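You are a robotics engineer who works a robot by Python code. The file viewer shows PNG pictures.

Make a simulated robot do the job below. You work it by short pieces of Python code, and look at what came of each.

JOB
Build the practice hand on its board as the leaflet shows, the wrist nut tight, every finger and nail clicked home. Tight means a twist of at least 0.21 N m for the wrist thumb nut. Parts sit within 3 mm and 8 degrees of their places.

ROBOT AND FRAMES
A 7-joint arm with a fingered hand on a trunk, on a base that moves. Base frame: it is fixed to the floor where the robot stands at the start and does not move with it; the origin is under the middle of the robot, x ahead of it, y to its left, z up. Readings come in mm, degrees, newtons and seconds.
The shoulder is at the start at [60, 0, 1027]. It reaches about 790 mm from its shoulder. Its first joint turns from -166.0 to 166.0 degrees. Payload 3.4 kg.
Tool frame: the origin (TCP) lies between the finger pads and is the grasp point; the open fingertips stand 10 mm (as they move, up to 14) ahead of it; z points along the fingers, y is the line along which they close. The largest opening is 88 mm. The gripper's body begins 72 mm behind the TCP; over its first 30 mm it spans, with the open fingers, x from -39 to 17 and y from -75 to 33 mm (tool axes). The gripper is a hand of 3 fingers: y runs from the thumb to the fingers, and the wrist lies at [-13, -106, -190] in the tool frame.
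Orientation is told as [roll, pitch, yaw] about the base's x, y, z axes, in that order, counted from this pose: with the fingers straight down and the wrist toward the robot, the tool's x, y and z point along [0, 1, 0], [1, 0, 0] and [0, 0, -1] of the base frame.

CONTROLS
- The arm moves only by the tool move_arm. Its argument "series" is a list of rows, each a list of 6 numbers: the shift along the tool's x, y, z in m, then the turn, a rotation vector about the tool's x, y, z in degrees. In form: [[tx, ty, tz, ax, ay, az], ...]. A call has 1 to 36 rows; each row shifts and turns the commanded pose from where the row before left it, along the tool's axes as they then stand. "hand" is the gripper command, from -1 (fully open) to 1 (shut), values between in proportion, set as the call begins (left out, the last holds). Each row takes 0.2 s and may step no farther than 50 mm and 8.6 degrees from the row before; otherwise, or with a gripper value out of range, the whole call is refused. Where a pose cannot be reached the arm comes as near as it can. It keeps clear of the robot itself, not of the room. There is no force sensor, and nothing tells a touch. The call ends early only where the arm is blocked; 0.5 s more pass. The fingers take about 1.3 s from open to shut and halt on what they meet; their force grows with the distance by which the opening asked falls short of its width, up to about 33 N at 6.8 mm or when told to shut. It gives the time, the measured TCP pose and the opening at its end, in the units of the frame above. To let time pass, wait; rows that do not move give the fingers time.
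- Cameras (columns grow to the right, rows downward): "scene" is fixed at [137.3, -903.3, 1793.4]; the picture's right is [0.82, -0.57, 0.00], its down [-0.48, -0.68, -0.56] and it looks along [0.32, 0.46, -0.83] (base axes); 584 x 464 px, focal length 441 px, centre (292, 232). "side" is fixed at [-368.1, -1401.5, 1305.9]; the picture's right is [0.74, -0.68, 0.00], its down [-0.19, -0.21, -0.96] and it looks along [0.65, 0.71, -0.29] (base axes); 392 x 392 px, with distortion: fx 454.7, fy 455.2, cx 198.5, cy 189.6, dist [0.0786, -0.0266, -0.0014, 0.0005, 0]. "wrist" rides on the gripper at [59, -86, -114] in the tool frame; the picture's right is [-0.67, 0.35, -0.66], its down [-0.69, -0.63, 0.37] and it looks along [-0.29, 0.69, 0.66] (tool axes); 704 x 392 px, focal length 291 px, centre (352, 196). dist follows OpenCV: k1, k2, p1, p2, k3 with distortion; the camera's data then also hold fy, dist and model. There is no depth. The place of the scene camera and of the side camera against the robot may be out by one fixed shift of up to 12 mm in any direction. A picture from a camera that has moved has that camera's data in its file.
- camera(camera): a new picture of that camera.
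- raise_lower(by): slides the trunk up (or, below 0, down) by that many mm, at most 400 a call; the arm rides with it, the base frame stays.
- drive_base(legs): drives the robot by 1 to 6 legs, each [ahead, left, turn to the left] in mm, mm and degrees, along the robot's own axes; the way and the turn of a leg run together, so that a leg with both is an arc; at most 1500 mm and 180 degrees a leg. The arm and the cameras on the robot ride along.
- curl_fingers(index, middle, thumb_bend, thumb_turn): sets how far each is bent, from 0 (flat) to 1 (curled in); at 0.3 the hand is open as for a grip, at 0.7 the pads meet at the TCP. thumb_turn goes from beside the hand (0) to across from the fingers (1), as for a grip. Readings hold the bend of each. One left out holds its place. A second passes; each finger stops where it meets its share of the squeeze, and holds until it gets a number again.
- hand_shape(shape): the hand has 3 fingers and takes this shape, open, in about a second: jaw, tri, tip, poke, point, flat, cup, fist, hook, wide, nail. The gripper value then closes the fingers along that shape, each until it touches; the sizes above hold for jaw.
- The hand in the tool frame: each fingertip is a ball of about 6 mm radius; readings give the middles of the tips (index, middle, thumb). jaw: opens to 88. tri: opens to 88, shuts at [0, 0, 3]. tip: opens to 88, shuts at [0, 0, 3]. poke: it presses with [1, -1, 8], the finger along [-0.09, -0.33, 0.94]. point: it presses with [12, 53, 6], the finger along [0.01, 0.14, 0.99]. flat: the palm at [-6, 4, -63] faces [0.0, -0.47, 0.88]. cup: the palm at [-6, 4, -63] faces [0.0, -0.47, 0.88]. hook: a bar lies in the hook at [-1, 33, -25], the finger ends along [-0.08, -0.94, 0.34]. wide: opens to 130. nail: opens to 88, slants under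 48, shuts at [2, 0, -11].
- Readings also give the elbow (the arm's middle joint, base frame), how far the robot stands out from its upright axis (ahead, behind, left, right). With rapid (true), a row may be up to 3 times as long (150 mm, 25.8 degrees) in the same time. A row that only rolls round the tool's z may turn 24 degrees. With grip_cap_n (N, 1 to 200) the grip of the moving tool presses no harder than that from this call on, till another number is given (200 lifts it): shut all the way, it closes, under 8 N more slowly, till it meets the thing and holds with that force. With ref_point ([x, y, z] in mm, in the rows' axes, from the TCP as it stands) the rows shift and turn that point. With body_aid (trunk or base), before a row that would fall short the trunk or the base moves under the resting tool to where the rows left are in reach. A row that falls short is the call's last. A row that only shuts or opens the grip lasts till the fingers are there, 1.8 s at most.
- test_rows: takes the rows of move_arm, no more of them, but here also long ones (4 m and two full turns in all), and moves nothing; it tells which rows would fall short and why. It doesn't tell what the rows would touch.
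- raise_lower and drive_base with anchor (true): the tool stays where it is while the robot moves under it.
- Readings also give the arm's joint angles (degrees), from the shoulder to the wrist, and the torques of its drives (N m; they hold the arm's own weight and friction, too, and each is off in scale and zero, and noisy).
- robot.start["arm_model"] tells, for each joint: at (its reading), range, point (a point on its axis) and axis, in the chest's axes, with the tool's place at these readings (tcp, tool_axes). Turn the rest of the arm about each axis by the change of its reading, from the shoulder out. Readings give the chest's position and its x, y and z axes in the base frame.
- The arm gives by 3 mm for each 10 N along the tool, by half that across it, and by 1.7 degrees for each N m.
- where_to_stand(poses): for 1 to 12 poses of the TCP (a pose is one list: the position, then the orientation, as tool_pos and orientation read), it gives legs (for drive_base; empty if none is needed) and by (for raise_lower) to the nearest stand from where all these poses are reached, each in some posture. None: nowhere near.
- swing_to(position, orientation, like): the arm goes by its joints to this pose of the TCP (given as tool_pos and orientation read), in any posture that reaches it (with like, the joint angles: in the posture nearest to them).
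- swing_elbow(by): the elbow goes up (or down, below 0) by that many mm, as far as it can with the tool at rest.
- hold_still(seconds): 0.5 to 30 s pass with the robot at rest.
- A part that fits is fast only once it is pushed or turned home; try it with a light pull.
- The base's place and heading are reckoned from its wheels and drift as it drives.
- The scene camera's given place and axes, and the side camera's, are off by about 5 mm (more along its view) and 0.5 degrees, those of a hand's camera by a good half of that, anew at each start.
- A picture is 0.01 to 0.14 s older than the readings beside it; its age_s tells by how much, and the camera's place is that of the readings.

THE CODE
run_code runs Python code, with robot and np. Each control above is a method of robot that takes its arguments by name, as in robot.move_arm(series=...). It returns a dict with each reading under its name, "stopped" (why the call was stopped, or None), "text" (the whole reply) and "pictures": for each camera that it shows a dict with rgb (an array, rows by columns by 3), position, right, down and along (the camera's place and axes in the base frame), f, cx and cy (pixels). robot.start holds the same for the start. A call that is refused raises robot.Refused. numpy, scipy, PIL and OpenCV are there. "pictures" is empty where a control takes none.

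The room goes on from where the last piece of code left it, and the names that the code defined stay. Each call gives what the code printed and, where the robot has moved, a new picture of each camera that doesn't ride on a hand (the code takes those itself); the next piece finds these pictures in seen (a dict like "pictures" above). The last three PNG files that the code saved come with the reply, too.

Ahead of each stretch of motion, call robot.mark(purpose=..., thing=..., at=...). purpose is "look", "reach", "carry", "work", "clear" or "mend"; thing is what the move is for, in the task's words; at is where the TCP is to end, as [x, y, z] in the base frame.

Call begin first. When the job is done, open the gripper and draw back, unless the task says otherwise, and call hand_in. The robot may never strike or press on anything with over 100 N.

Request:
begin()

```text
The code runs in /workdir/runs/start0.
time_s: 0.0
tool_pos: [104.9, -345.9, 1040.7]
orientation: [0.0, -0.1, 0.0]
width: 87.2
shape: jaw
bend: [0.3, 0.3, 0.3, 0.97]
fingertips: [[5.9, 49.5, 1.9], [-9.8, 50.0, 2.3], [-0.5, -50.0, 1.0]]
joint angles: [-9.8, -21.1, -96.3, 101.4, 16.6, 74.9, -91.5]
joint torques: [-0.3, 3.23, 2.13, -5.04, 0.4, 0.11, -0.01]
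elbow: [-32.5, -53.7, 1271.6]
trunk travel left (down, up): [-500.0, 90.0]
robot x, y, heading: [-2.0, -3.8, 0.1]
stands out: [245.0, 245.0, 239.0, 395.0]
chest position: [-0.9, 0.4, 1027.2]
chest axes: [[1.0, 0.0, 0.0011], [0.0, 1.0, 0.0], [-0.0011, 0.0, 1.0]]
at 0 s; pictures: scene, side
```

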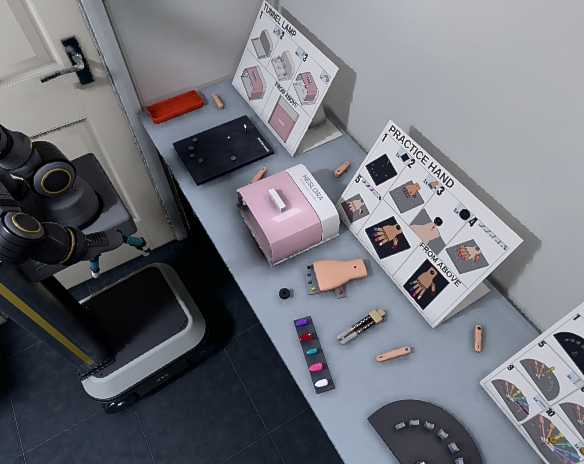

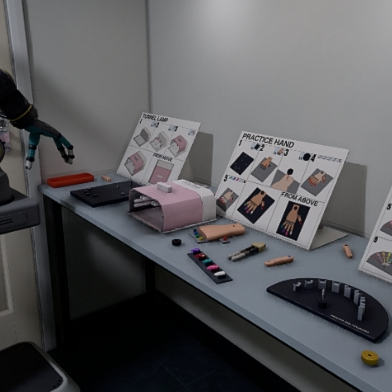

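```python
from PIL import Image
import cv2
print(robot.start.keys())
for k,v in robot.start.items():
    if k not in('pictures','text'): print(k,v)
for k,v in robot.start['pictures'].items():
    print(k,{a:b for a,b in v.items() if a!='rgb'})
def save(img,name,box=None,s=3):
    im=Image.fromarray(np.asarray(img).astype(np.uint8))
    if box: im=im.crop(box)
    im=im.resize((int(im.width*s),int(im.height*s)),Image.LANCZOS)
    im.save(name)
sc=robot.start['pictures']['scene']; sd=robot.start['pictures']['side']
save(sc['rgb'],'a.png',(330,110,540,340),6)
save(sc['rgb'],'b.png',(130,70,370,260),6)
save(sc['rgb'],'c.png',(260,230,510,410),6)
```

```text
dict_keys(['stopped', 'text', 'time_s', 'tool_pos', 'orientation', 'width', 'shape', 'bend', 'fingertips', 'joint angles', 'joint torques', 'elbow', 'trunk travel left (down, up)', 'robot x, y, heading', 'stands out', 'chest position', 'chest axes', 'pictures', 'arm_model'])
stopped None
time_s 0.0
tool_pos [104.9, -345.9, 1040.7]
orientation [0.0, -0.1, 0.0]
width 87.2
shape jaw
bend [0.3, 0.3, 0.3, 0.97]
fingertips [[5.9, 49.5, 1.9], [-9.8, 50.0, 2.3], [-0.5, -50.0, 1.0]]
joint angles [-9.8, -21.1, -96.3, 101.4, 16.6, 74.9, -91.5]
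joint torques [-0.3, 3.23, 2.13, -5.04, 0.4, 0.11, -0.01]
elbow [-32.5, -53.7, 1271.6]
trunk travel left (down, up) [-500.0, 90.0]
robot x, y, heading [-2.0, -3.8, 0.1]
stands out [245.0, 245.0, 239.0, 395.0]
chest position [-0.9, 0.4, 1027.2]
chest axes [[1.0, 0.0, 0.0011], [0.0, 1.0, 0.0], [-0.0011, 0.0, 1.0]]
arm_model {'at': [-9.76, -21.11, -96.28, 101.37, 16.56, 74.91, -91.48], 'range': [[-164.0, 164.0], [-84.0, 118.0], [-147.0, 147.0], [2.0, 147.0], [-164.0, 164.0], [-115.0, 115.0], [-172.0, 172.0]], 'point': [[61.0, 0.0, -153.2], [61.1, 0.0, 0.3], [33.5, -4.8, 73.2], [-28.7, -50.1, 241.9], [-26.6, -154.8, 250.9], [2.2, -358.7, 203.8], [44.3, -358.7, 147.9]], 'axis': [[-0.0011, 0.0, -1.0], [-0.1695, 0.9855, 0.0002], [-0.3539, -0.061, 0.9333], [0.9328, 0.0493, 0.3569], [0.1363, -0.9653, -0.2228], [0.799, -0.0258, 0.6008], [0.6009, -0.0004, -0.7993]], 'slides': [False, False, False, False, False, False, False], 'tcp': [107.9, -346.1, 13.9], 'tool_axes': [[0.0002, 1.0, -0.0004], [1.0, -0.0002, -0.0011], [-0.0011, -0.0004, -1.0]]}
scene {'position': array([ 137.3, -903.3, 1793.4]), 'right': array([ 0.8204, -0.5718,  0.    ]), 'down': array([-0.4752, -0.6818, -0.5562]), 'along': array([ 0.318 ,  0.4563, -0.831 ]), 'f': 440.8, 'cx': 292.0, 'cy': 232.0, 'age_s': 0.12}
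wrist {'position': array([  20.4, -286.4, 1155.3]), 'right': array([ 0.3481, -0.6695,  0.6562]), 'down': array([-0.6295, -0.6856, -0.3655]), 'along': array([ 0.6946, -0.2859, -0.6601]), 'f': 290.7, 'cx': 352.0, 'cy': 196.0, 'age_s': 0.106}
side {'position': array([ -368.1, -1401.5,  1305.9]), 'right': array([ 0.7376, -0.6752,  0.    ]), 'down': array([-0.1928, -0.2107, -0.9583]), 'along': array([ 0.6471,  0.7069, -0.2856]), 'f': 454.7, 'cx': 198.5, 'cy': 189.6, 'fy': 455.2, 'dist': array([ 0.0786, -0.0266, -0.0014,  0.0005,  0.    ]), 'model': 'radial', 'age_s': 0.121}
at 0 s; pictures: a.png, b.png, c.png
```

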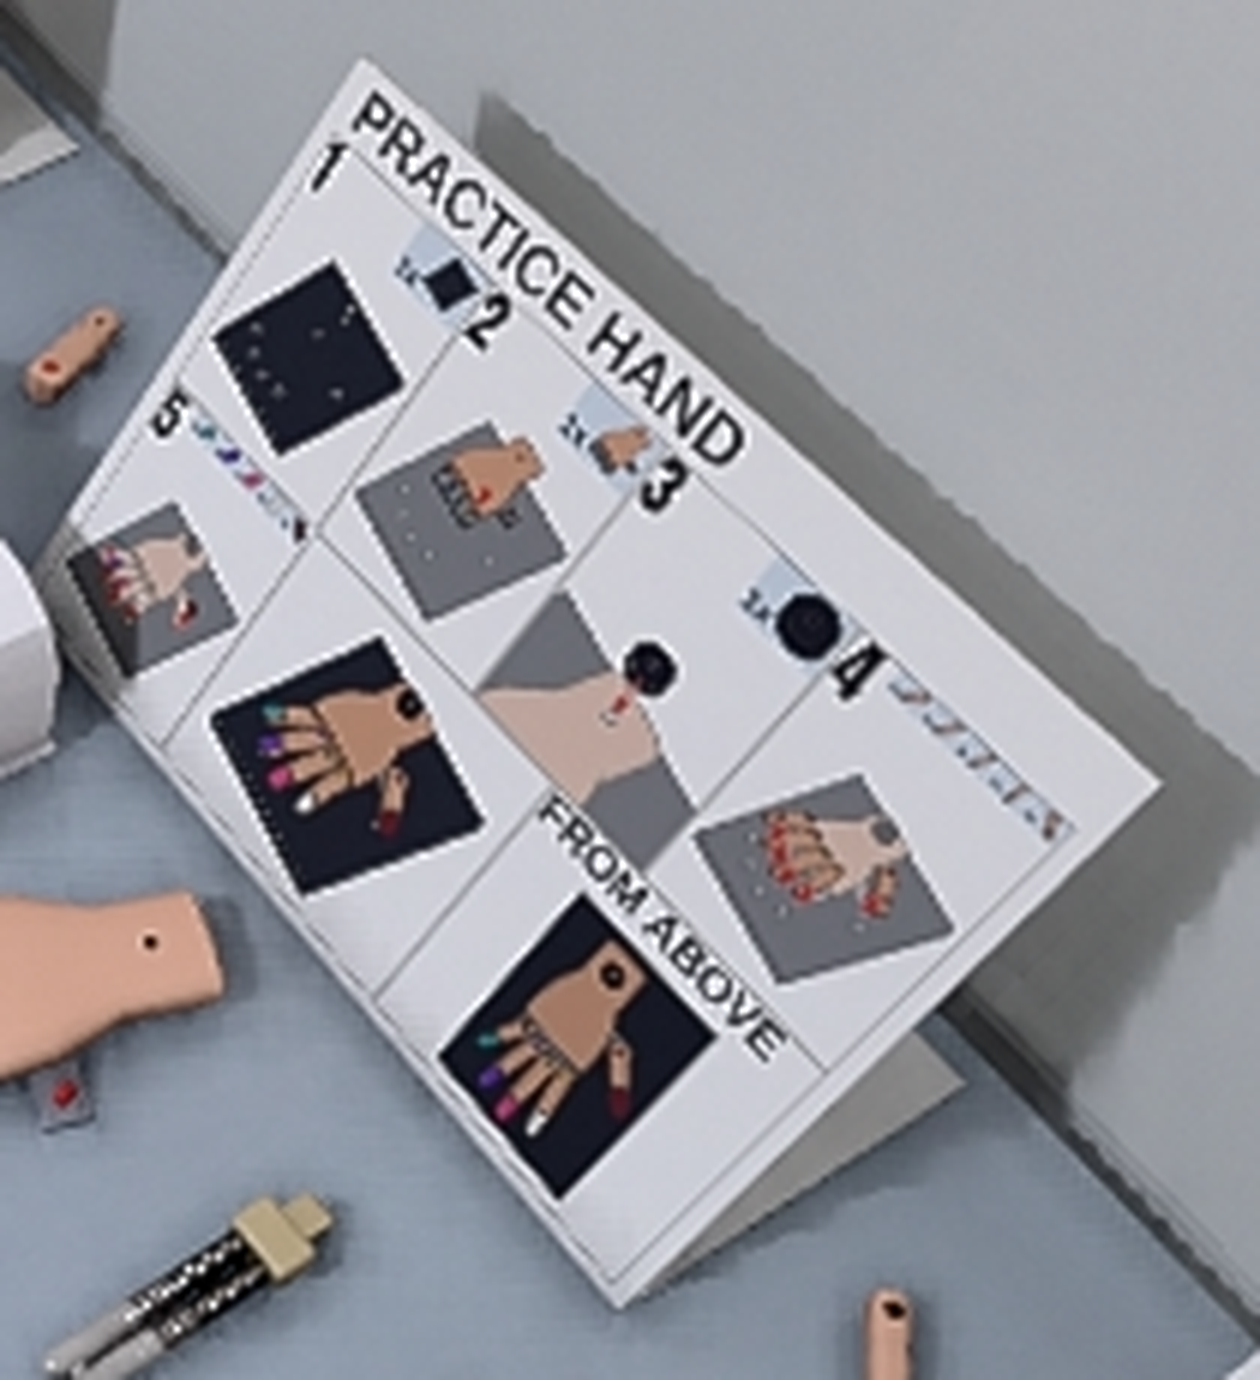

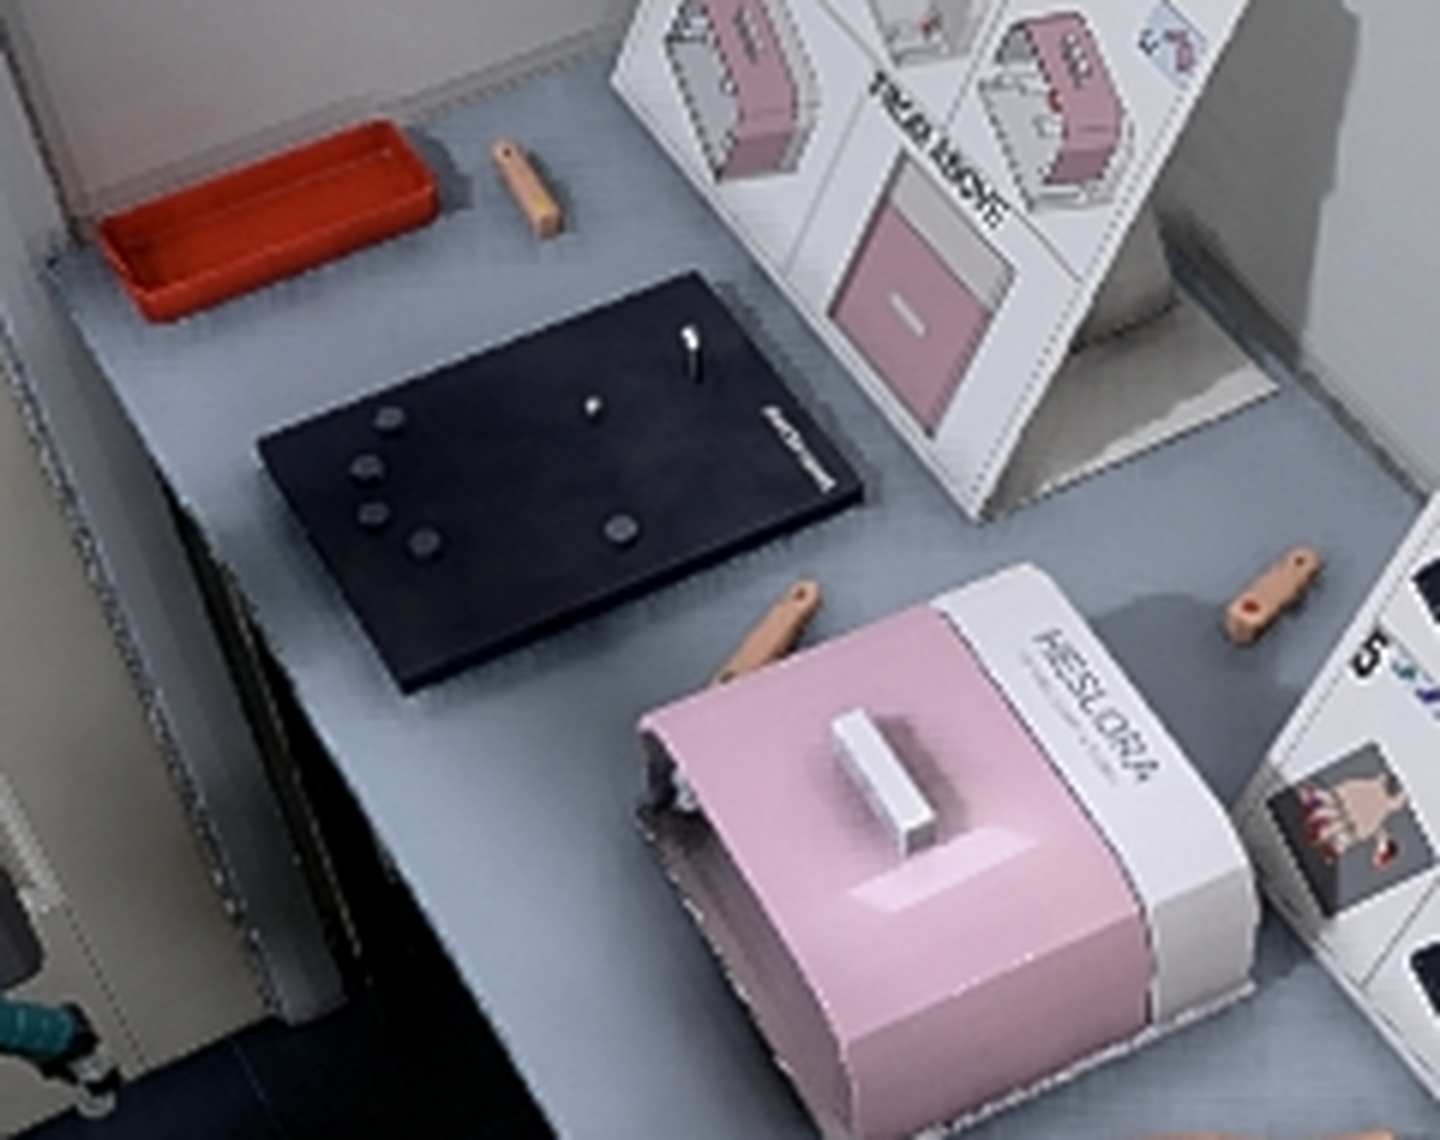

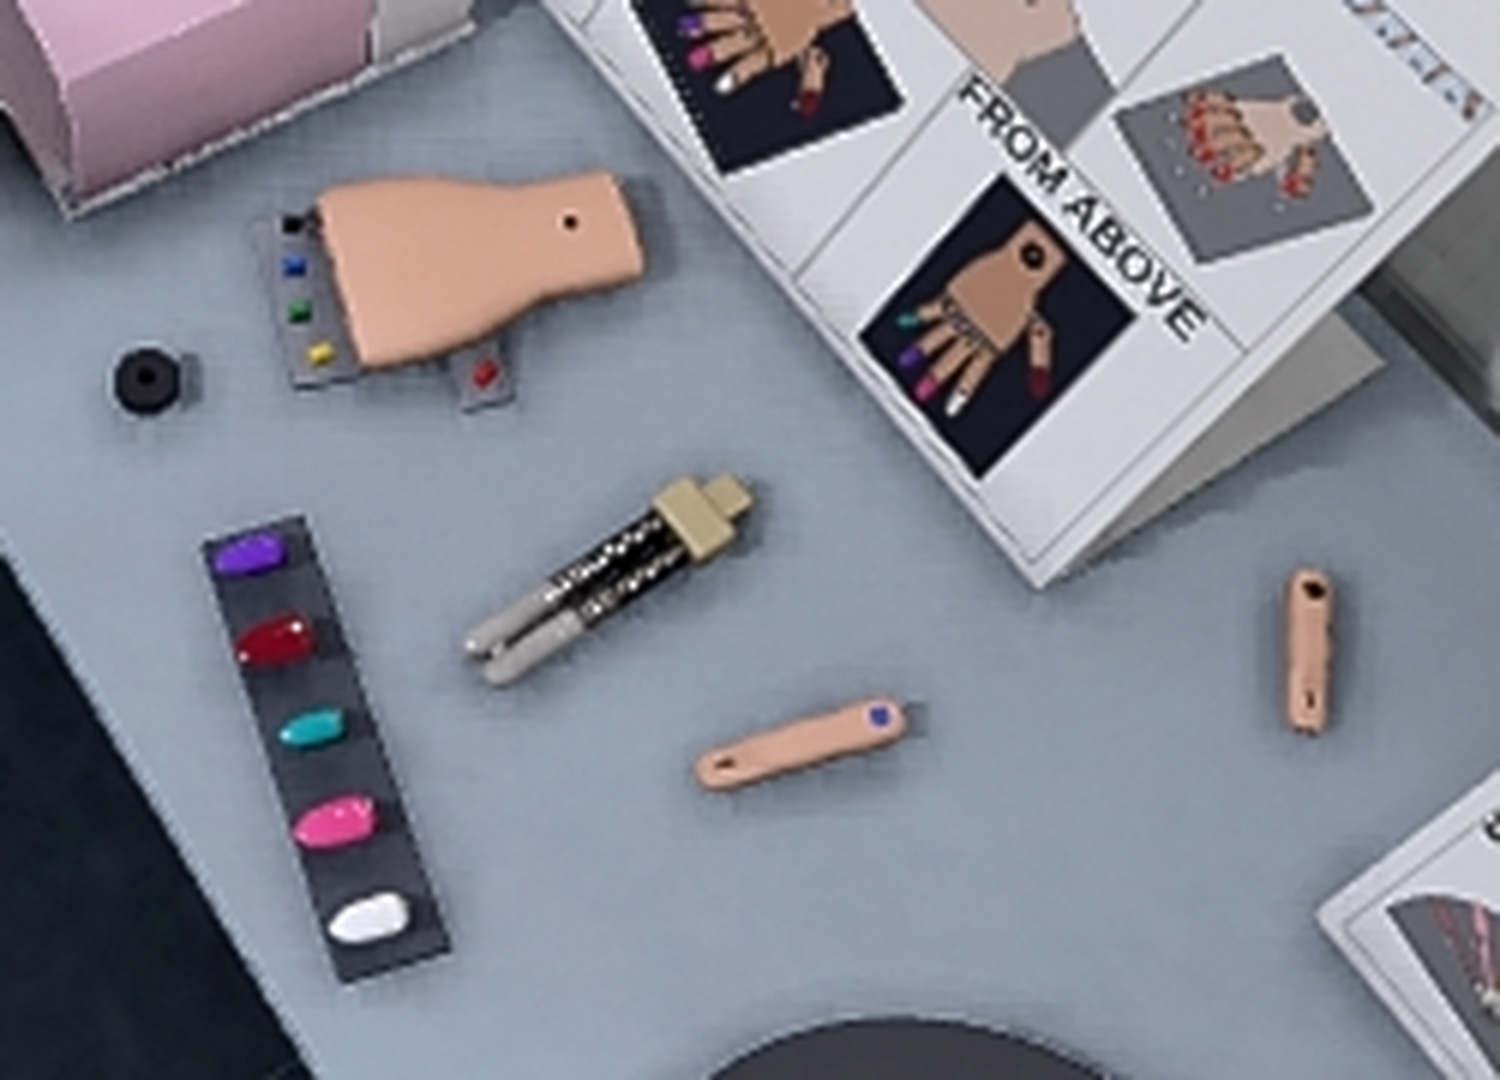

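```python
save(sd['rgb'],'a.png',(30,100,392,392),4)
save(sd['rgb'],'b.png',(170,120,370,300),7)
w=robot.camera(camera='wrist')['pictures']['wrist']
save(w['rgb'],'c.png',None,2)
```

```text
at 0 s; pictures: a.png, b.png, c.png
```

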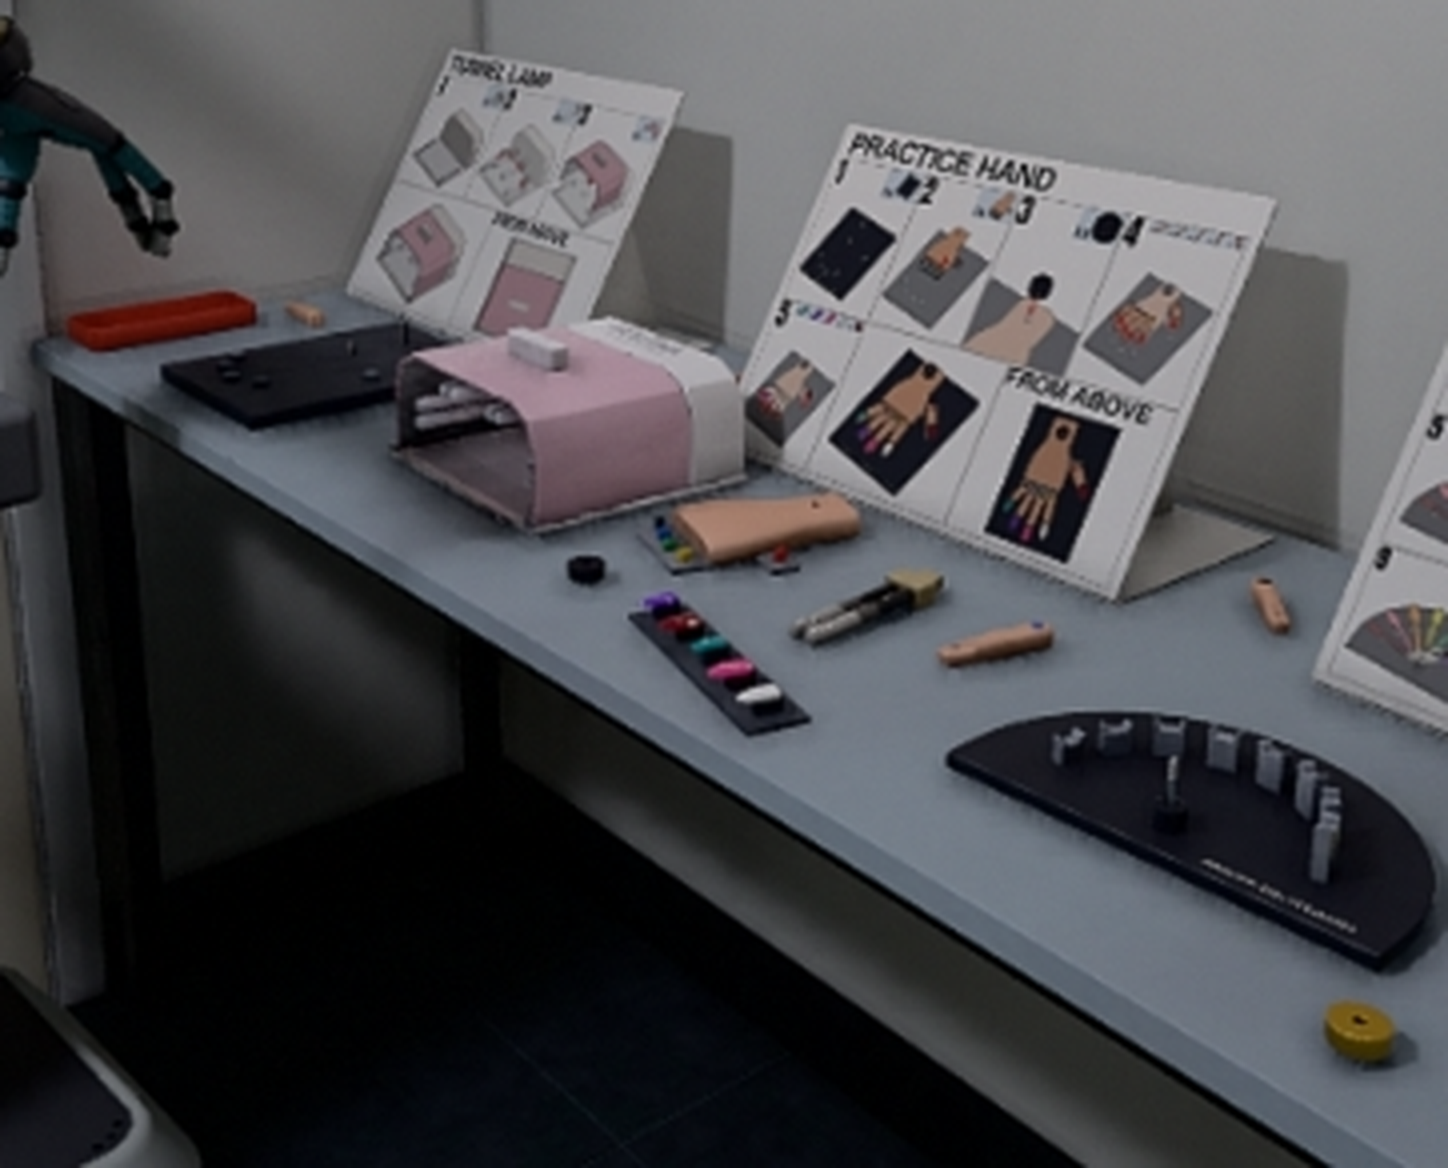

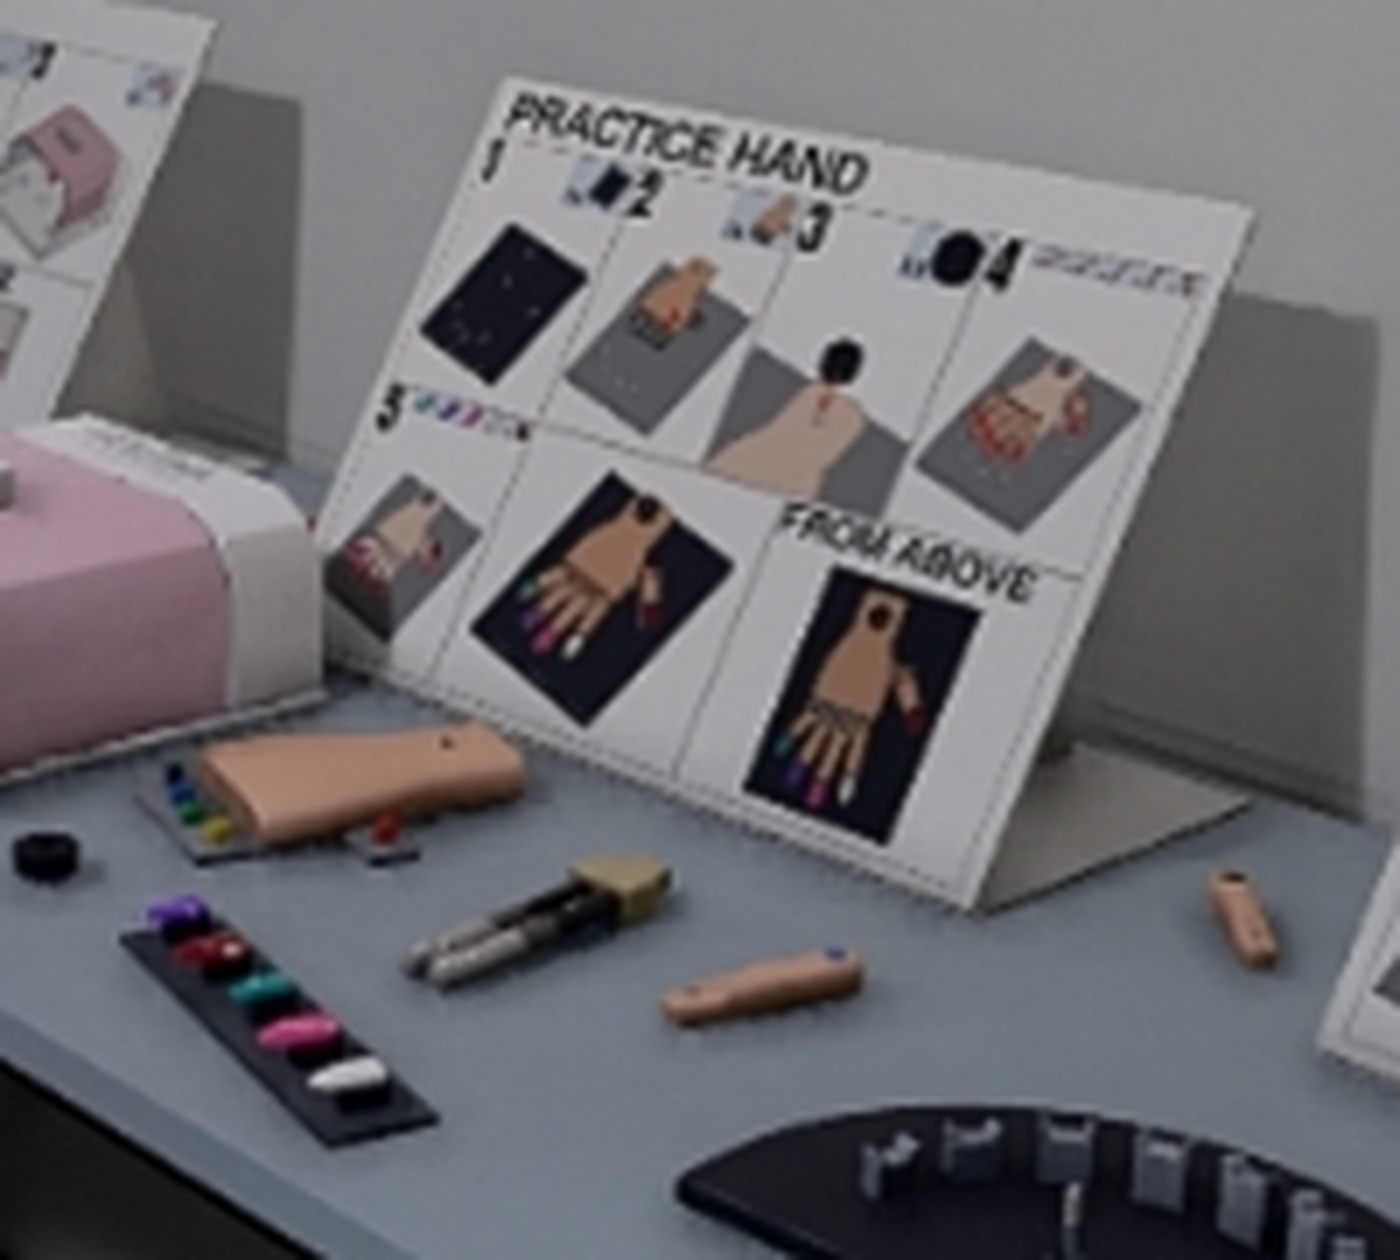

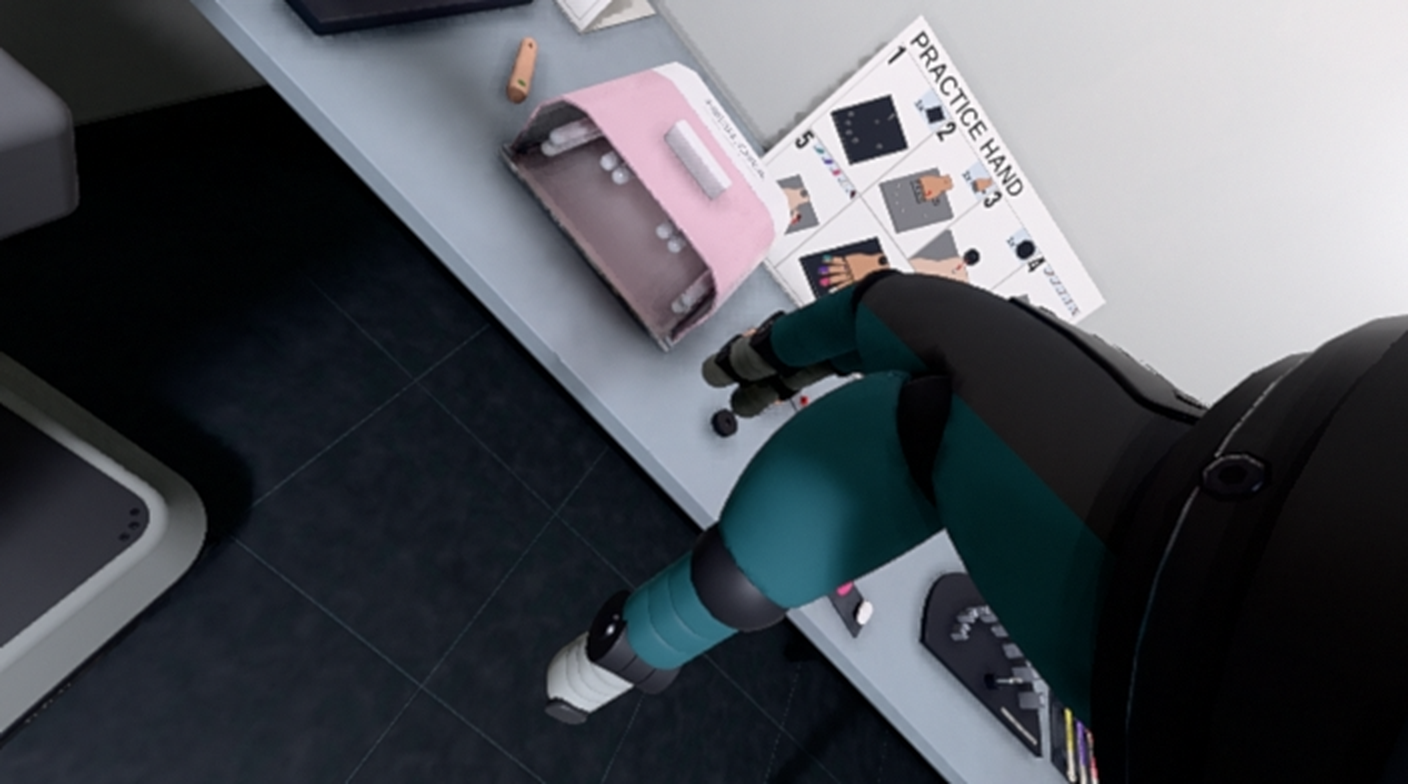

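```python
from scipy.spatial.transform import Rotation as Rot
from scipy.optimize import least_squares
np.set_printoptions(precision=1,suppress=True,linewidth=150)
def ray(c,u,v):
    x=(u-c['cx'])/c['f']; y=(v-c['cy'])/c.get('fy',c['f'])
    if 'dist' in c:
        p=cv2.undistortPoints(np.array([[[x,y]]],float),np.eye(3),np.array(c['dist'],float))[0,0]; x,y=p
    d=c['along']+x*c['right']+y*c['down']
    return np.array(c['position'],float),d/np.linalg.norm(d)
def proj(c,P):
    P=np.asarray(P,float); q=P-c['position']
    z=q@c['along']; x=q@c['right']/z; y=q@c['down']/z
    if 'dist' in c:
        k1,k2,p1,p2,k3=c['dist']; r2=x*x+y*y; g=1+k1*r2+k2*r2*r2+k3*r2**3
        x,y=x*g+2*p1*x*y+p2*(r2+2*x*x), y*g+p1*(r2+2*y*y)+2*p2*x*y
    return np.stack([c['cx']+c['f']*x,c['cy']+c.get('fy',c['f'])*y],-1)
def onz(c,u,v,z):
    o,d=ray(c,u,v); return o+d*(z-o[2])/d[2]
def tri(*obs):
    A=np.zeros((3,3));b=np.zeros(3);R=[]
    for c,u,v in obs:
        o,d=ray(c,u,v);M=np.eye(3)-np.outer(d,d);A+=M;b+=M@o;R.append((M,o))
    P=np.linalg.solve(A,b)
    return P,[round(float(np.linalg.norm(M@(P-o))),1) for M,o in R]
w0=w
B=lambda u,v:(sc,130+u/6,70+v/6)
C=lambda u,v:(sc,260+u/6,230+v/6)
A_=lambda u,v:(sc,330+u/6,110+v/6)
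S=lambda u,v:(sd,30+u/4,100+v/4)
S2=lambda u,v:(sd,170+u/7,120+v/7)
W=lambda u,v:(w0,u/2,v/2)
print('nut',tri(C(147,377),S(586,563),W(725,422)))
print('palmhole',tri(C(570,222),S2(447,743)))
print('lamp corner',tri(C(72,215),S(533,531),W(668,350)))
print('board near corner',tri(B(406,680),S(243,417),W(318,26)))
print('board far-left',tri(B(260,443),S(162,367)))
print('stud top',tri(B(688,335),S(405,318)))
print('pin',tri(B(593,403),S(352,343)))
print('blue dot',tri(C(880,716),S2(836,953)))
print('black dot',tri(C(1314,589),S2(1234,877)))
print('strip corner',tri(C(345,982),S2(332,1142)),tri(C(450,947),S2(439,1118)),tri(C(203,545),S2(119,937)))
print('leaflet',tri(C(1041,587),S2(972,912)),tri(A_(362,58),S2(505,78),W(922,15)),tri(A_(1163,783),S2(1256,209),W(1106,301)))
print('white',tri(C(370,917),S2(350,1074),W(864,611)))
print('yellow',tri(B(540,210),S(315,312)))
```

```text
nut (array([ 397. , -482.7,  792.7]), [10.6, 8.6, 4.5])
palmhole (array([ 577.1, -538.1,  812. ]), [8.3, 8.3])
lamp corner (array([ 415.7, -397.3,  786.8]), [10.4, 8.0, 4.3])
board near corner (array([380.1, -44.2, 797.7]), [14.7, 11.7, 4.2])
board far-left (array([394.2, 129.6, 805. ]), [9.5, 9.5])
stud top (array([606.8,  42.9, 832.3]), [7.7, 7.7])
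pin (array([546. ,  42.2, 818.4]), [8.8, 8.8])
blue dot (array([ 539.5, -769.8,  806.5]), [8.6, 8.6])
black dot (array([ 713.9, -828.8,  805.8]), [9.2, 9.2])
strip corner (array([ 316.5, -730.5,  793.1]), [7.8, 7.8]) (array([ 355.8, -742.4,  792.8]), [7.8, 7.8]) (array([ 370.4, -561.7,  793.1]), [8.5, 8.5])
leaflet (array([ 633. , -765.8,  793.7]), [9.0, 9.0]) (array([ 811. , -347.8, 1044.1]), [9.1, 8.0, 3.2]) (array([ 791.2, -767.5, 1046. ]), [9.9, 8.4, 3.2])
white (array([ 340.8, -713.6,  798.4]), [9.9, 8.2, 4.4])
yellow (array([603.2, 201.4, 806.7]), [8.9, 8.9])
at 0 s; pictures: none, as the robot has not moved
```

```python
zt=787
for n,o in dict(edge1=B(60,290),edge2=B(560,1135),edge3=C(0,550),edge4=C(315,1078),wedge1=W(230,20),wedge2=W(700,500),wedge3=W(960,765),
  bA=B(406,692),bB=B(863,503),lf1=B(612,82),lf2=B(980,520),lampA=B(640,830),lampB=B(1253,990),lampC=C(72,215),tray1=B(155,322),tray2=B(437,215),wall=B(600,40),wall2=B(90,230)).items():
    print(n,onz(*o,zt))
for n,o in dict(bFL=B(260,443),bFR=B(406,680),bBR=B(863,488),bBL=B(693,272),p1=B(389,417),p2=B(367,466),p3=B(373,512),p4=B(424,541),p5=B(621,527)).items():
    print(n,onz(*o,800))
for n,o in dict(y1=B(505,150),y2=B(541,212),g1=B(803,592),g2=B(730,675),gw1=W(529,45),gw2=W(520,83),r1=B(1301,561),r2=B(1250,606),b1=C(725,764),b2=C(880,716),k1=C(1311,699),k2=C(1314,589)).items():
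    print(n,onz(*o,803))
for n,o in dict(k=C(292,222),b=C(293,265),g=C(299,310),y=C(319,352),r=C(485,373)).items(): print(n,onz(*o,798))
for n,o in dict(hole=C(570,222),c1=C(320,190),c2=C(365,360),w1=C(608,175),w2=C(642,265)).items(): print(n,onz(*o,812))
print('lampleaflet top',tri((sc,339,69),S(683,92)))
print('lamp top',tri(B(905,828),S(552,352)))
save(sc['rgb'],'a.png',(0,100,240,430),4)
save(sd['rgb'],'b.png',(0,40,160,392),3)
```

```text
edge1 [368.  310.5 787. ]
edge2 [ 324.5 -317.9  787. ]
edge3 [ 309.7 -520.5  787. ]
edge4 [ 294.3 -755.6  787. ]
wedge1 [332.1 -18.7 787. ]
wedge2 [ 309.6 -491.9  787. ]
wedge3 [ 290.4 -907.   787. ]
bA [388.5 -55.  787. ]
bB [643.6 -77.7 787. ]
lf1 [709.8 290.3 787. ]
lf2 [ 686.6 -122.3  787. ]
lampA [ 439.5 -193.9  787. ]
lampB [ 621.9 -432.   787. ]
lampC [ 418.7 -408.1  787. ]
tray1 [400.2 257.  787. ]
tray2 [568.8 245.9 787. ]
wall [723.8 328.1 787. ]
wall2 [402.3 346.6 787. ]
bFL [402.6 127.2 800. ]
bFR [388.9 -59.2 800. ]
bBR [642.9 -79.6 800. ]
bBL [656.3 109.4 800. ]
p1 [466.7 105.6 800. ]
p2 [440.6  80.4 800. ]
p3 [428.   49.7 800. ]
p4 [439.8  17.  800. ]
p5 [526.7 -31.8 800. ]
y1 [620.1 254.2 803. ]
y2 [610.8 196.6 803. ]
g1 [ 577.5 -124.3  803. ]
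g2 [ 519.1 -149.2  803. ]
gw1 [ 552.3 -107.5  803. ]
gw2 [ 501.1 -134.5  803. ]
r1 [ 794.3 -250.   803. ]
r2 [ 754.6 -259.   803. ]
b1 [ 486.  -755.9  803. ]
b2 [ 546.9 -775.8  803. ]
k1 [ 687.3 -865.5  803. ]
k2 [ 722.1 -835.7  803. ]
k [ 491.4 -470.5  798. ]
b [ 479.4 -487.6  798. ]
g [ 468.8 -506.4  798. ]
y [ 464.1 -527.   798. ]
r [ 514.9 -574.1  798. ]
hole [ 583.1 -544.   812. ]
c1 [ 505.4 -470.8  812. ]
c2 [ 472.8 -546.   812. ]
w1 [ 611.1 -535.4  812. ]
w2 [ 594.7 -577.2  812. ]
lampleaflet top (array([ 820. , -129.4, 1052.1]), [8.9, 8.9])
lamp top (array([ 491.1, -332.7,  902.6]), [7.8, 7.8])
at 0 s; pictures: a.png, b.png
```

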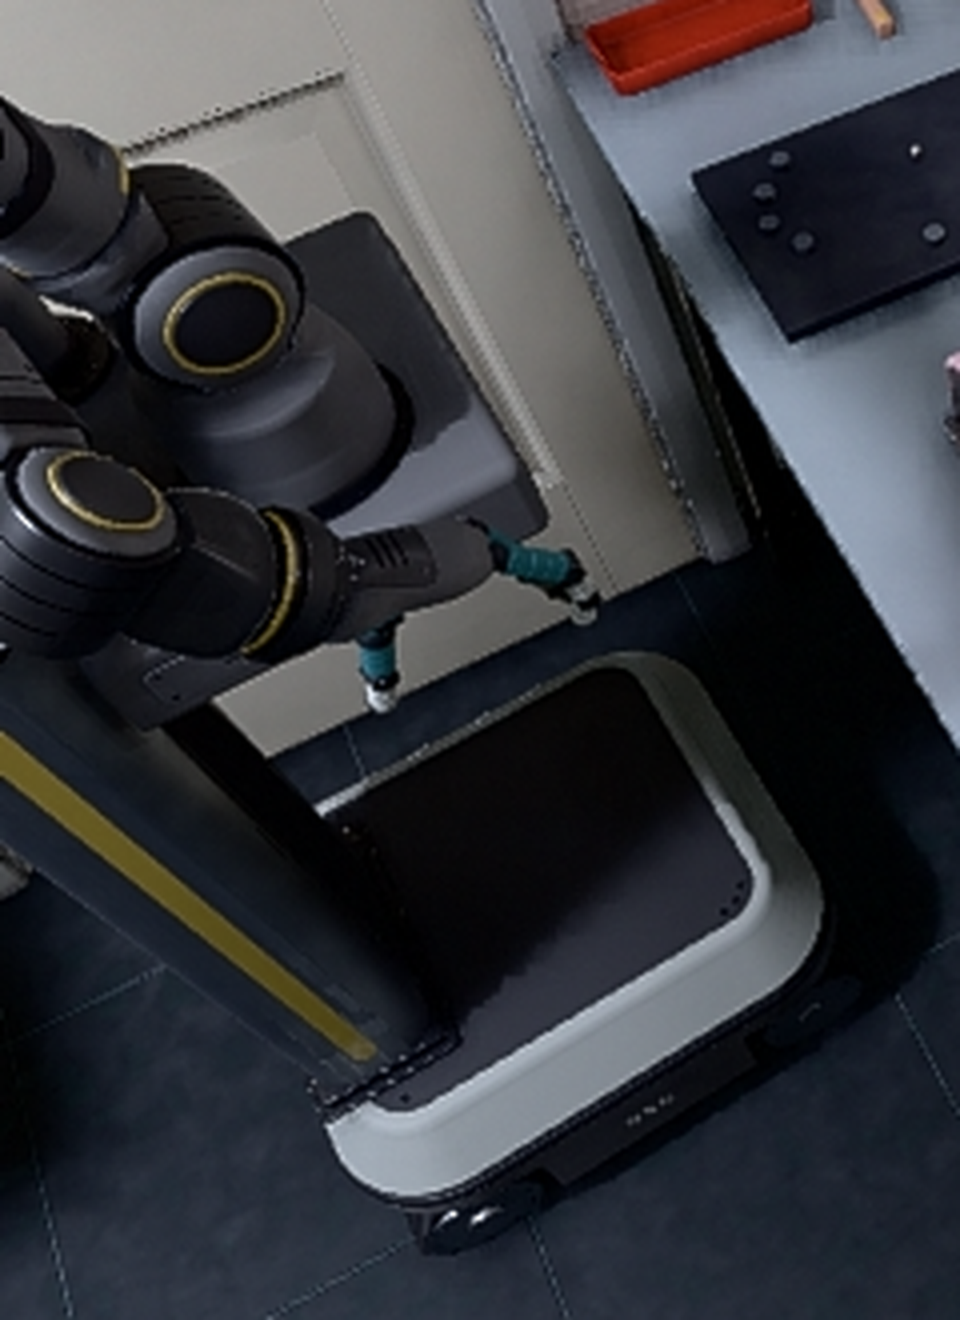

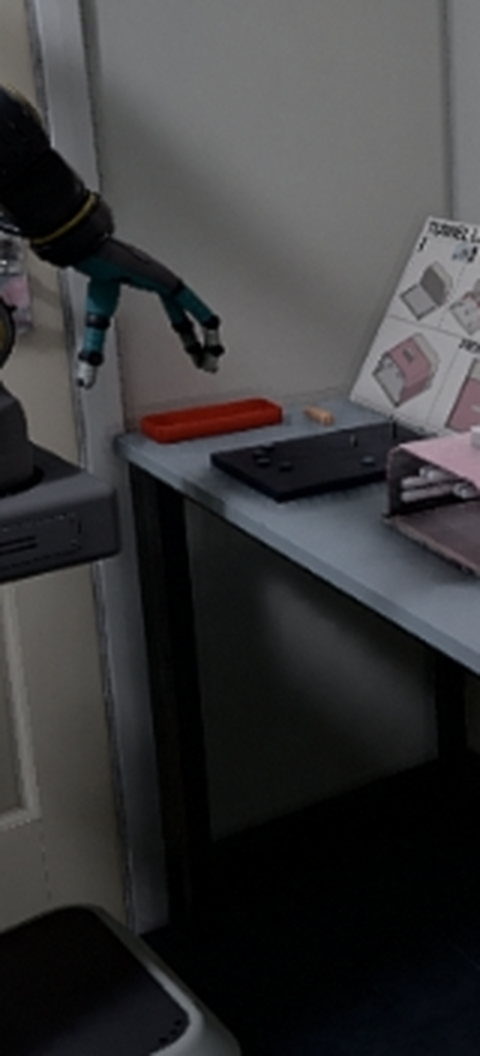

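```python
print('plat FR bottom',tri((sc,548/4,100+527/4),(sd,118/3,40+553/3)))
print('plat FR top',tri((sc,522/4,100+470/4),(sd,112/3,40+487/3)))
print('index tip',tri((sc,582/4,100+608/4),(sd,211/3,40+362/3)),'thumb',tri((sc,379/4,100+700/4),(sd,85/3,40+380/3)))
R0=np.array([[0,1,0],[1,0,0],[0,0,-1]],float).T
def ori2R(o): return Rot.from_euler('xyz',o,degrees=True).as_matrix()@R0
def R2ori(R): return Rot.from_matrix(R@R0.T).as_euler('xyz',degrees=True)
r0=robot.start
for t in r0['fingertips']: print(np.array(r0['tool_pos'])+ori2R(r0['orientation'])@np.array(t))
am=r0['arm_model']
AP=np.array(am['point']);AX=np.array(am['axis']);AX/=np.linalg.norm(AX,axis=1)[:,None];AT=np.array(am['at']);RNG=np.array(am['range'])
TA=np.array(am['tool_axes']).T; TC=np.array(am['tcp'])
def fk(q,full=False):
    R=np.eye(3);t=np.zeros(3);ps=[];axs=[]
    for i in range(7):
        ps.append(R@AP[i]+t);axs.append(R@AX[i])
        Ri=Rot.from_rotvec(AX[i]*np.radians(q[i]-AT[i])).as_matrix()
        t=R@(AP[i]-Ri@AP[i])+t;R=R@Ri
    if full: return R@TC+t,R@TA,np.array(ps),np.array(axs)
    return R@TC+t,R@TA
p,R,ps,axs=fk(np.zeros(7),True);print(p,R,ps,axs,sep='\n')
print(robot.where_to_stand(poses=[[530,-520,805,0,0,-30],[560,35,830,0,0,90],[397,-483,795,0,0,0],[606,43,840,0,0,0]]))
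```

```text
plat FR bottom (array([ 165.7, -111.7,  801.9]), [8.9, 8.9])
plat FR top (array([ 166.4, -116. ,  872.8]), [10.3, 10.3])
index tip (array([ 154.1, -362.9, 1046.5]), [5.0, 5.0]) thumb (array([  52.1, -354.2, 1045.6]), [5.3, 5.3])
[ 154.4 -340.  1038.9]
[ 154.9 -355.7 1038.5]
[  54.9 -346.4 1039.6]
[ 91.8  12.7 786.5]
[[ 0.  -0.8  0.6]
 [ 1.   0.   0. ]
 [-0.   0.6  0.8]]
[[  61.     0.  -153.2]
 [  61.1    0.     0.3]
 [  61.2   -0.    78.4]
 [  95.7   -0.1  260.6]
 [  61.5   -0.   360. ]
 [  61.8   -0.   571.2]
 [  62.     0.   641.2]]
[[-0.  0. -1.]
 [ 0.  1.  0.]
 [ 0.  0.  1.]
 [ 0.  1. -0.]
 [ 0.  0.  1.]
 [-0.  1. -0.]
 [ 0.  0.  1.]]
{'stopped': None, 'text': 'legs: [[75.0, -150.0, 0.0]]\nby: 0.0', 'legs': [[75.0, -150.0, 0.0]], 'by': 0.0, 'pictures': {}}
at 0 s; pictures: scene, side
```

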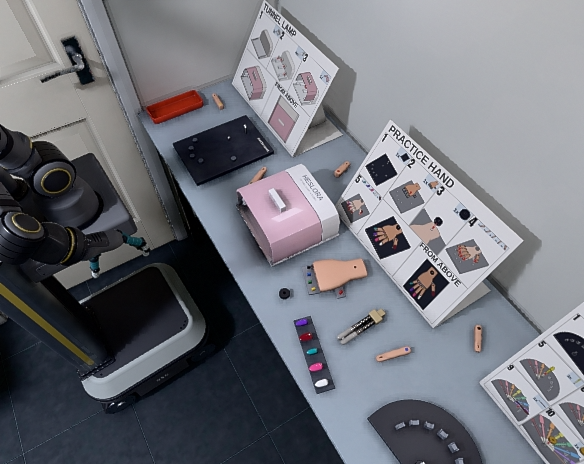

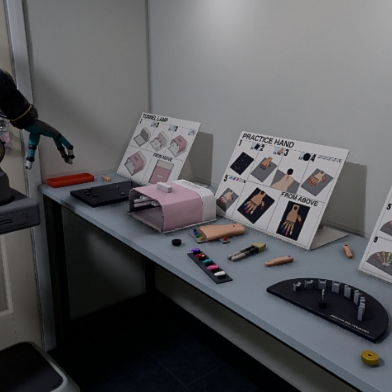

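```python
import pickle,os
from scipy.spatial.transform import Slerp
ST={'r':robot.start,'cmd':None}
PICS={}
def pose(r=None):
    r=r or ST['r']; return np.array(r['tool_pos'],float),ori2R(r['orientation'])
def upd(r,rebase=False,quiet=False):
    ST['r']=r
    if rebase or ST['cmd'] is None: ST['cmd']=pose(r)
    if not quiet:
        print('t',r['time_s'],'pos',r['tool_pos'],'ori',r['orientation'],'w',r['width'],'stop',r['stopped'],'| cmd',ST['cmd'][0],R2ori(ST['cmd'][1]))
        print('   q',r['joint angles'],'tq',r['joint torques'],'chest',r['chest position'])
    return r
def snap(name,show=True,s=2):
    r=robot.camera(camera='wrist'); c=dict(r['pictures']['wrist'])
    rr=r if 'tool_pos' in r else ST['r']
    c['tp'],c['tR']=pose(rr); c['tips']=np.array(rr['fingertips']); c['width']=rr['width']
    PICS[name]=c
    pickle.dump(c,open(f'pic_{name}.pkl','wb'))
    if show: save(c['rgb'],f'{name}.png',None,s)
    return c
robot.mark(purpose='reach',thing='palm of the practice hand',at=[530,-520,805])
r=upd(robot.drive_base(legs=[[115,-230,0]]),True)
print(r['text'])
c=snap('w1')
print(robot.camera(camera='wrist').keys())
```

```text
t 2.1 pos [218.9, -576.1, 1039.9] ori [0.0, -0.1, 0.1] w 87.3 stop None | cmd [ 218.9 -576.1 1039.9] [ 0.  -0.1  0.1]
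   q [-9.7, -21.1, -96.2, 101.4, 16.6, 74.9, -91.5] tq [-0.33, 3.05, 2.16, -5.04, 0.4, 0.1, -0.01] chest [112.9, -229.7, 1027.0]
time_s: 2.1
tool_pos: [218.9, -576.1, 1039.9]
orientation: [0.0, -0.1, 0.1]
width: 87.3
shape: jaw
bend: [0.3, 0.3, 0.3, 0.97]
fingertips: [[5.9, 49.5, 1.9], [-9.8, 50.0, 2.3], [-0.5, -50.0, 1.0]]
joint angles: [-9.7, -21.1, -96.2, 101.4, 16.6, 74.9, -91.5]
joint torques: [-0.33, 3.05, 2.16, -5.04, 0.4, 0.1, -0.01]
elbow: [85.8, -277.8, 1266.4]
trunk travel left (down, up): [-500.0, 90.0]
robot x, y, heading: [112.6, -232.7, 0.2]
stands out: [277.0, 277.0, 273.0, 395.0]
chest position: [112.9, -229.7, 1027.0]
chest axes: [[1.0, 0.0023, 0.0011], [-0.0023, 1.0, 0.0001], [-0.0011, -0.0001, 1.0]]
dict_keys(['stopped', 'text', 'taken', 'pictures'])
at 2 s; pictures: scene, side, w1.png
```

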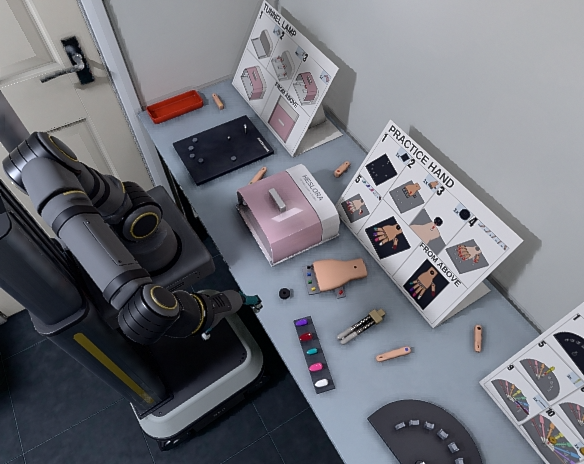

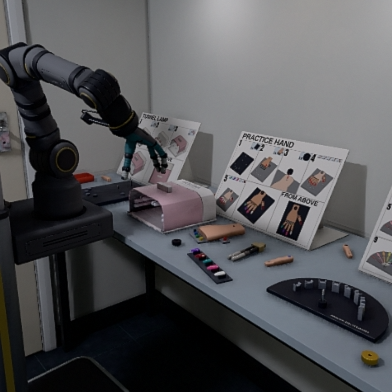

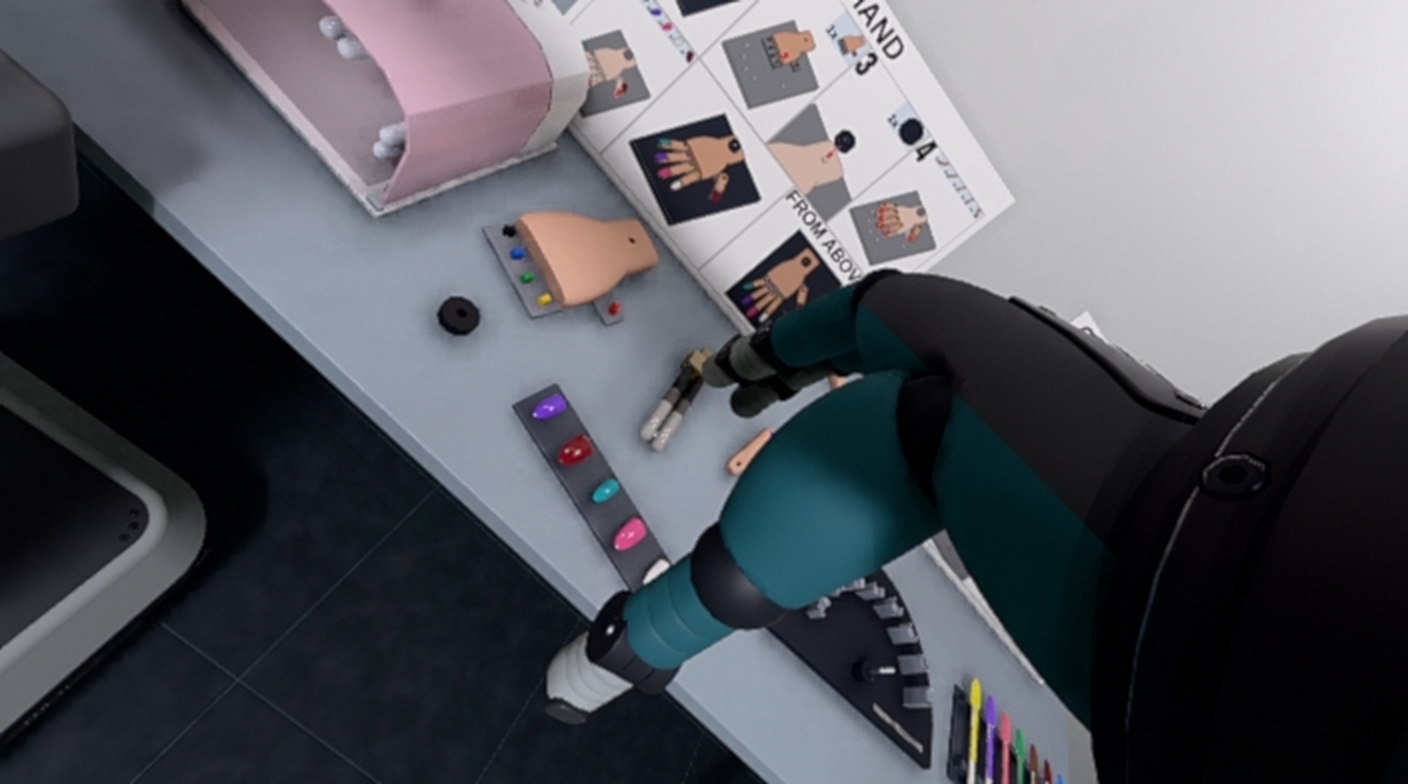

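```python
def YR(yaw,tilt_y=0,tilt_x=0):
    return ori2R([0,0,yaw])@Rot.from_euler('yx',[tilt_y,tilt_x],degrees=True).as_matrix()
def mkpath(wps,start=None,step=40,astep=7.5,blend=40,ease=True):
    P=[start or ST['cmd']]+[(np.array(p,float),R) for p,R in wps]
    # dense polyline in (pos, quat), length in rows
    pts=[];L=0
    for (p0,Ra),(p1,Rb) in zip(P[:-1],P[1:]):
        rv=Rot.from_matrix(Ra.T@Rb).as_rotvec()
        l=max(np.linalg.norm(p1-p0)/step,np.degrees(np.linalg.norm(rv))/astep,1e-3)
        n=max(2,int(l*20))
        for s in np.arange(n)/n:
            pts.append((L+s*l,p0+s*(p1-p0),Rot.from_matrix(Ra@Rot.from_rotvec(rv*s).as_matrix()).as_quat()))
        L+=l
    pts.append((L,P[-1][0],Rot.from_matrix(P[-1][1]).as_quat()))
    s=np.array([a[0] for a in pts]);X=np.array([a[1] for a in pts]);Q=np.array([a[2] for a in pts])
    for i in range(1,len(Q)):
        if Q[i]@Q[i-1]<0:Q[i]*=-1
    Z=np.hstack([X,Q]); f=lambda t:np.stack([np.interp(t,s,Z[:,k]) for k in range(7)],-1)
    hw=min(blend/step,L/2) if ease else 0   # moving average: rounds the corners and eases the ends
    n=max(1,int(np.ceil(L+2*hw-1e-6)));out=[]
    for t in np.linspace(-hw,L+hw,n+1)[1:]:
        z=f(t+np.linspace(-hw,hw,21)).mean(0)
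        out.append((z[:3],Rot.from_quat(z[3:]/np.linalg.norm(z[3:])).as_matrix()))
    return out
def torows(path,start=None):
    p,R=start or ST['cmd'];rows=[]
    for p1,R1 in path:
        rows.append([float(x) for x in np.r_[R.T@(p1-p)/1000,Rot.from_matrix(R.T@R1).as_rotvec(degrees=True)]]);p,R=p1,R1
    return rows
def run(path,quiet=False,**kw):
    rows=torows(path)
    for i in range(0,len(rows),36):
        r=robot.move_arm(series=rows[i:i+36],**kw)
        ST['cmd']=path[min(i+36,len(rows))-1]
        if r['stopped']:
            upd(r,True); print('STOPPED',r['text']); return r
    return upd(r,quiet=quiet)
def go(wps,step=40,astep=7.5,blend=30,ease=True,quiet=False,**kw):
    return run(mkpath(wps,step=step,astep=astep,blend=blend,ease=ease),quiet=quiet,**kw)
def test(wps):
    rows=torows([(np.array(p,float),R) for p,R in wps]); print(robot.test_rows(series=rows)['text'])
test([([400,-560,960],YR(-55)),([530,-520,880],YR(-111)),([530,-520,802],YR(-111)),([530,-520,960],YR(-111)),([480,-250,980],YR(-100)),([520,0,900],YR(-92)),([545,42,815],YR(-92))])
```

```text
every row is in reach
fingertips at the last pose, as now bent (base frame): [[551.0, -7.0, 813.0], [537.0, -7.0, 812.0], [549.0, 92.0, 814.0]]
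at 2 s; pictures: scene, side
```

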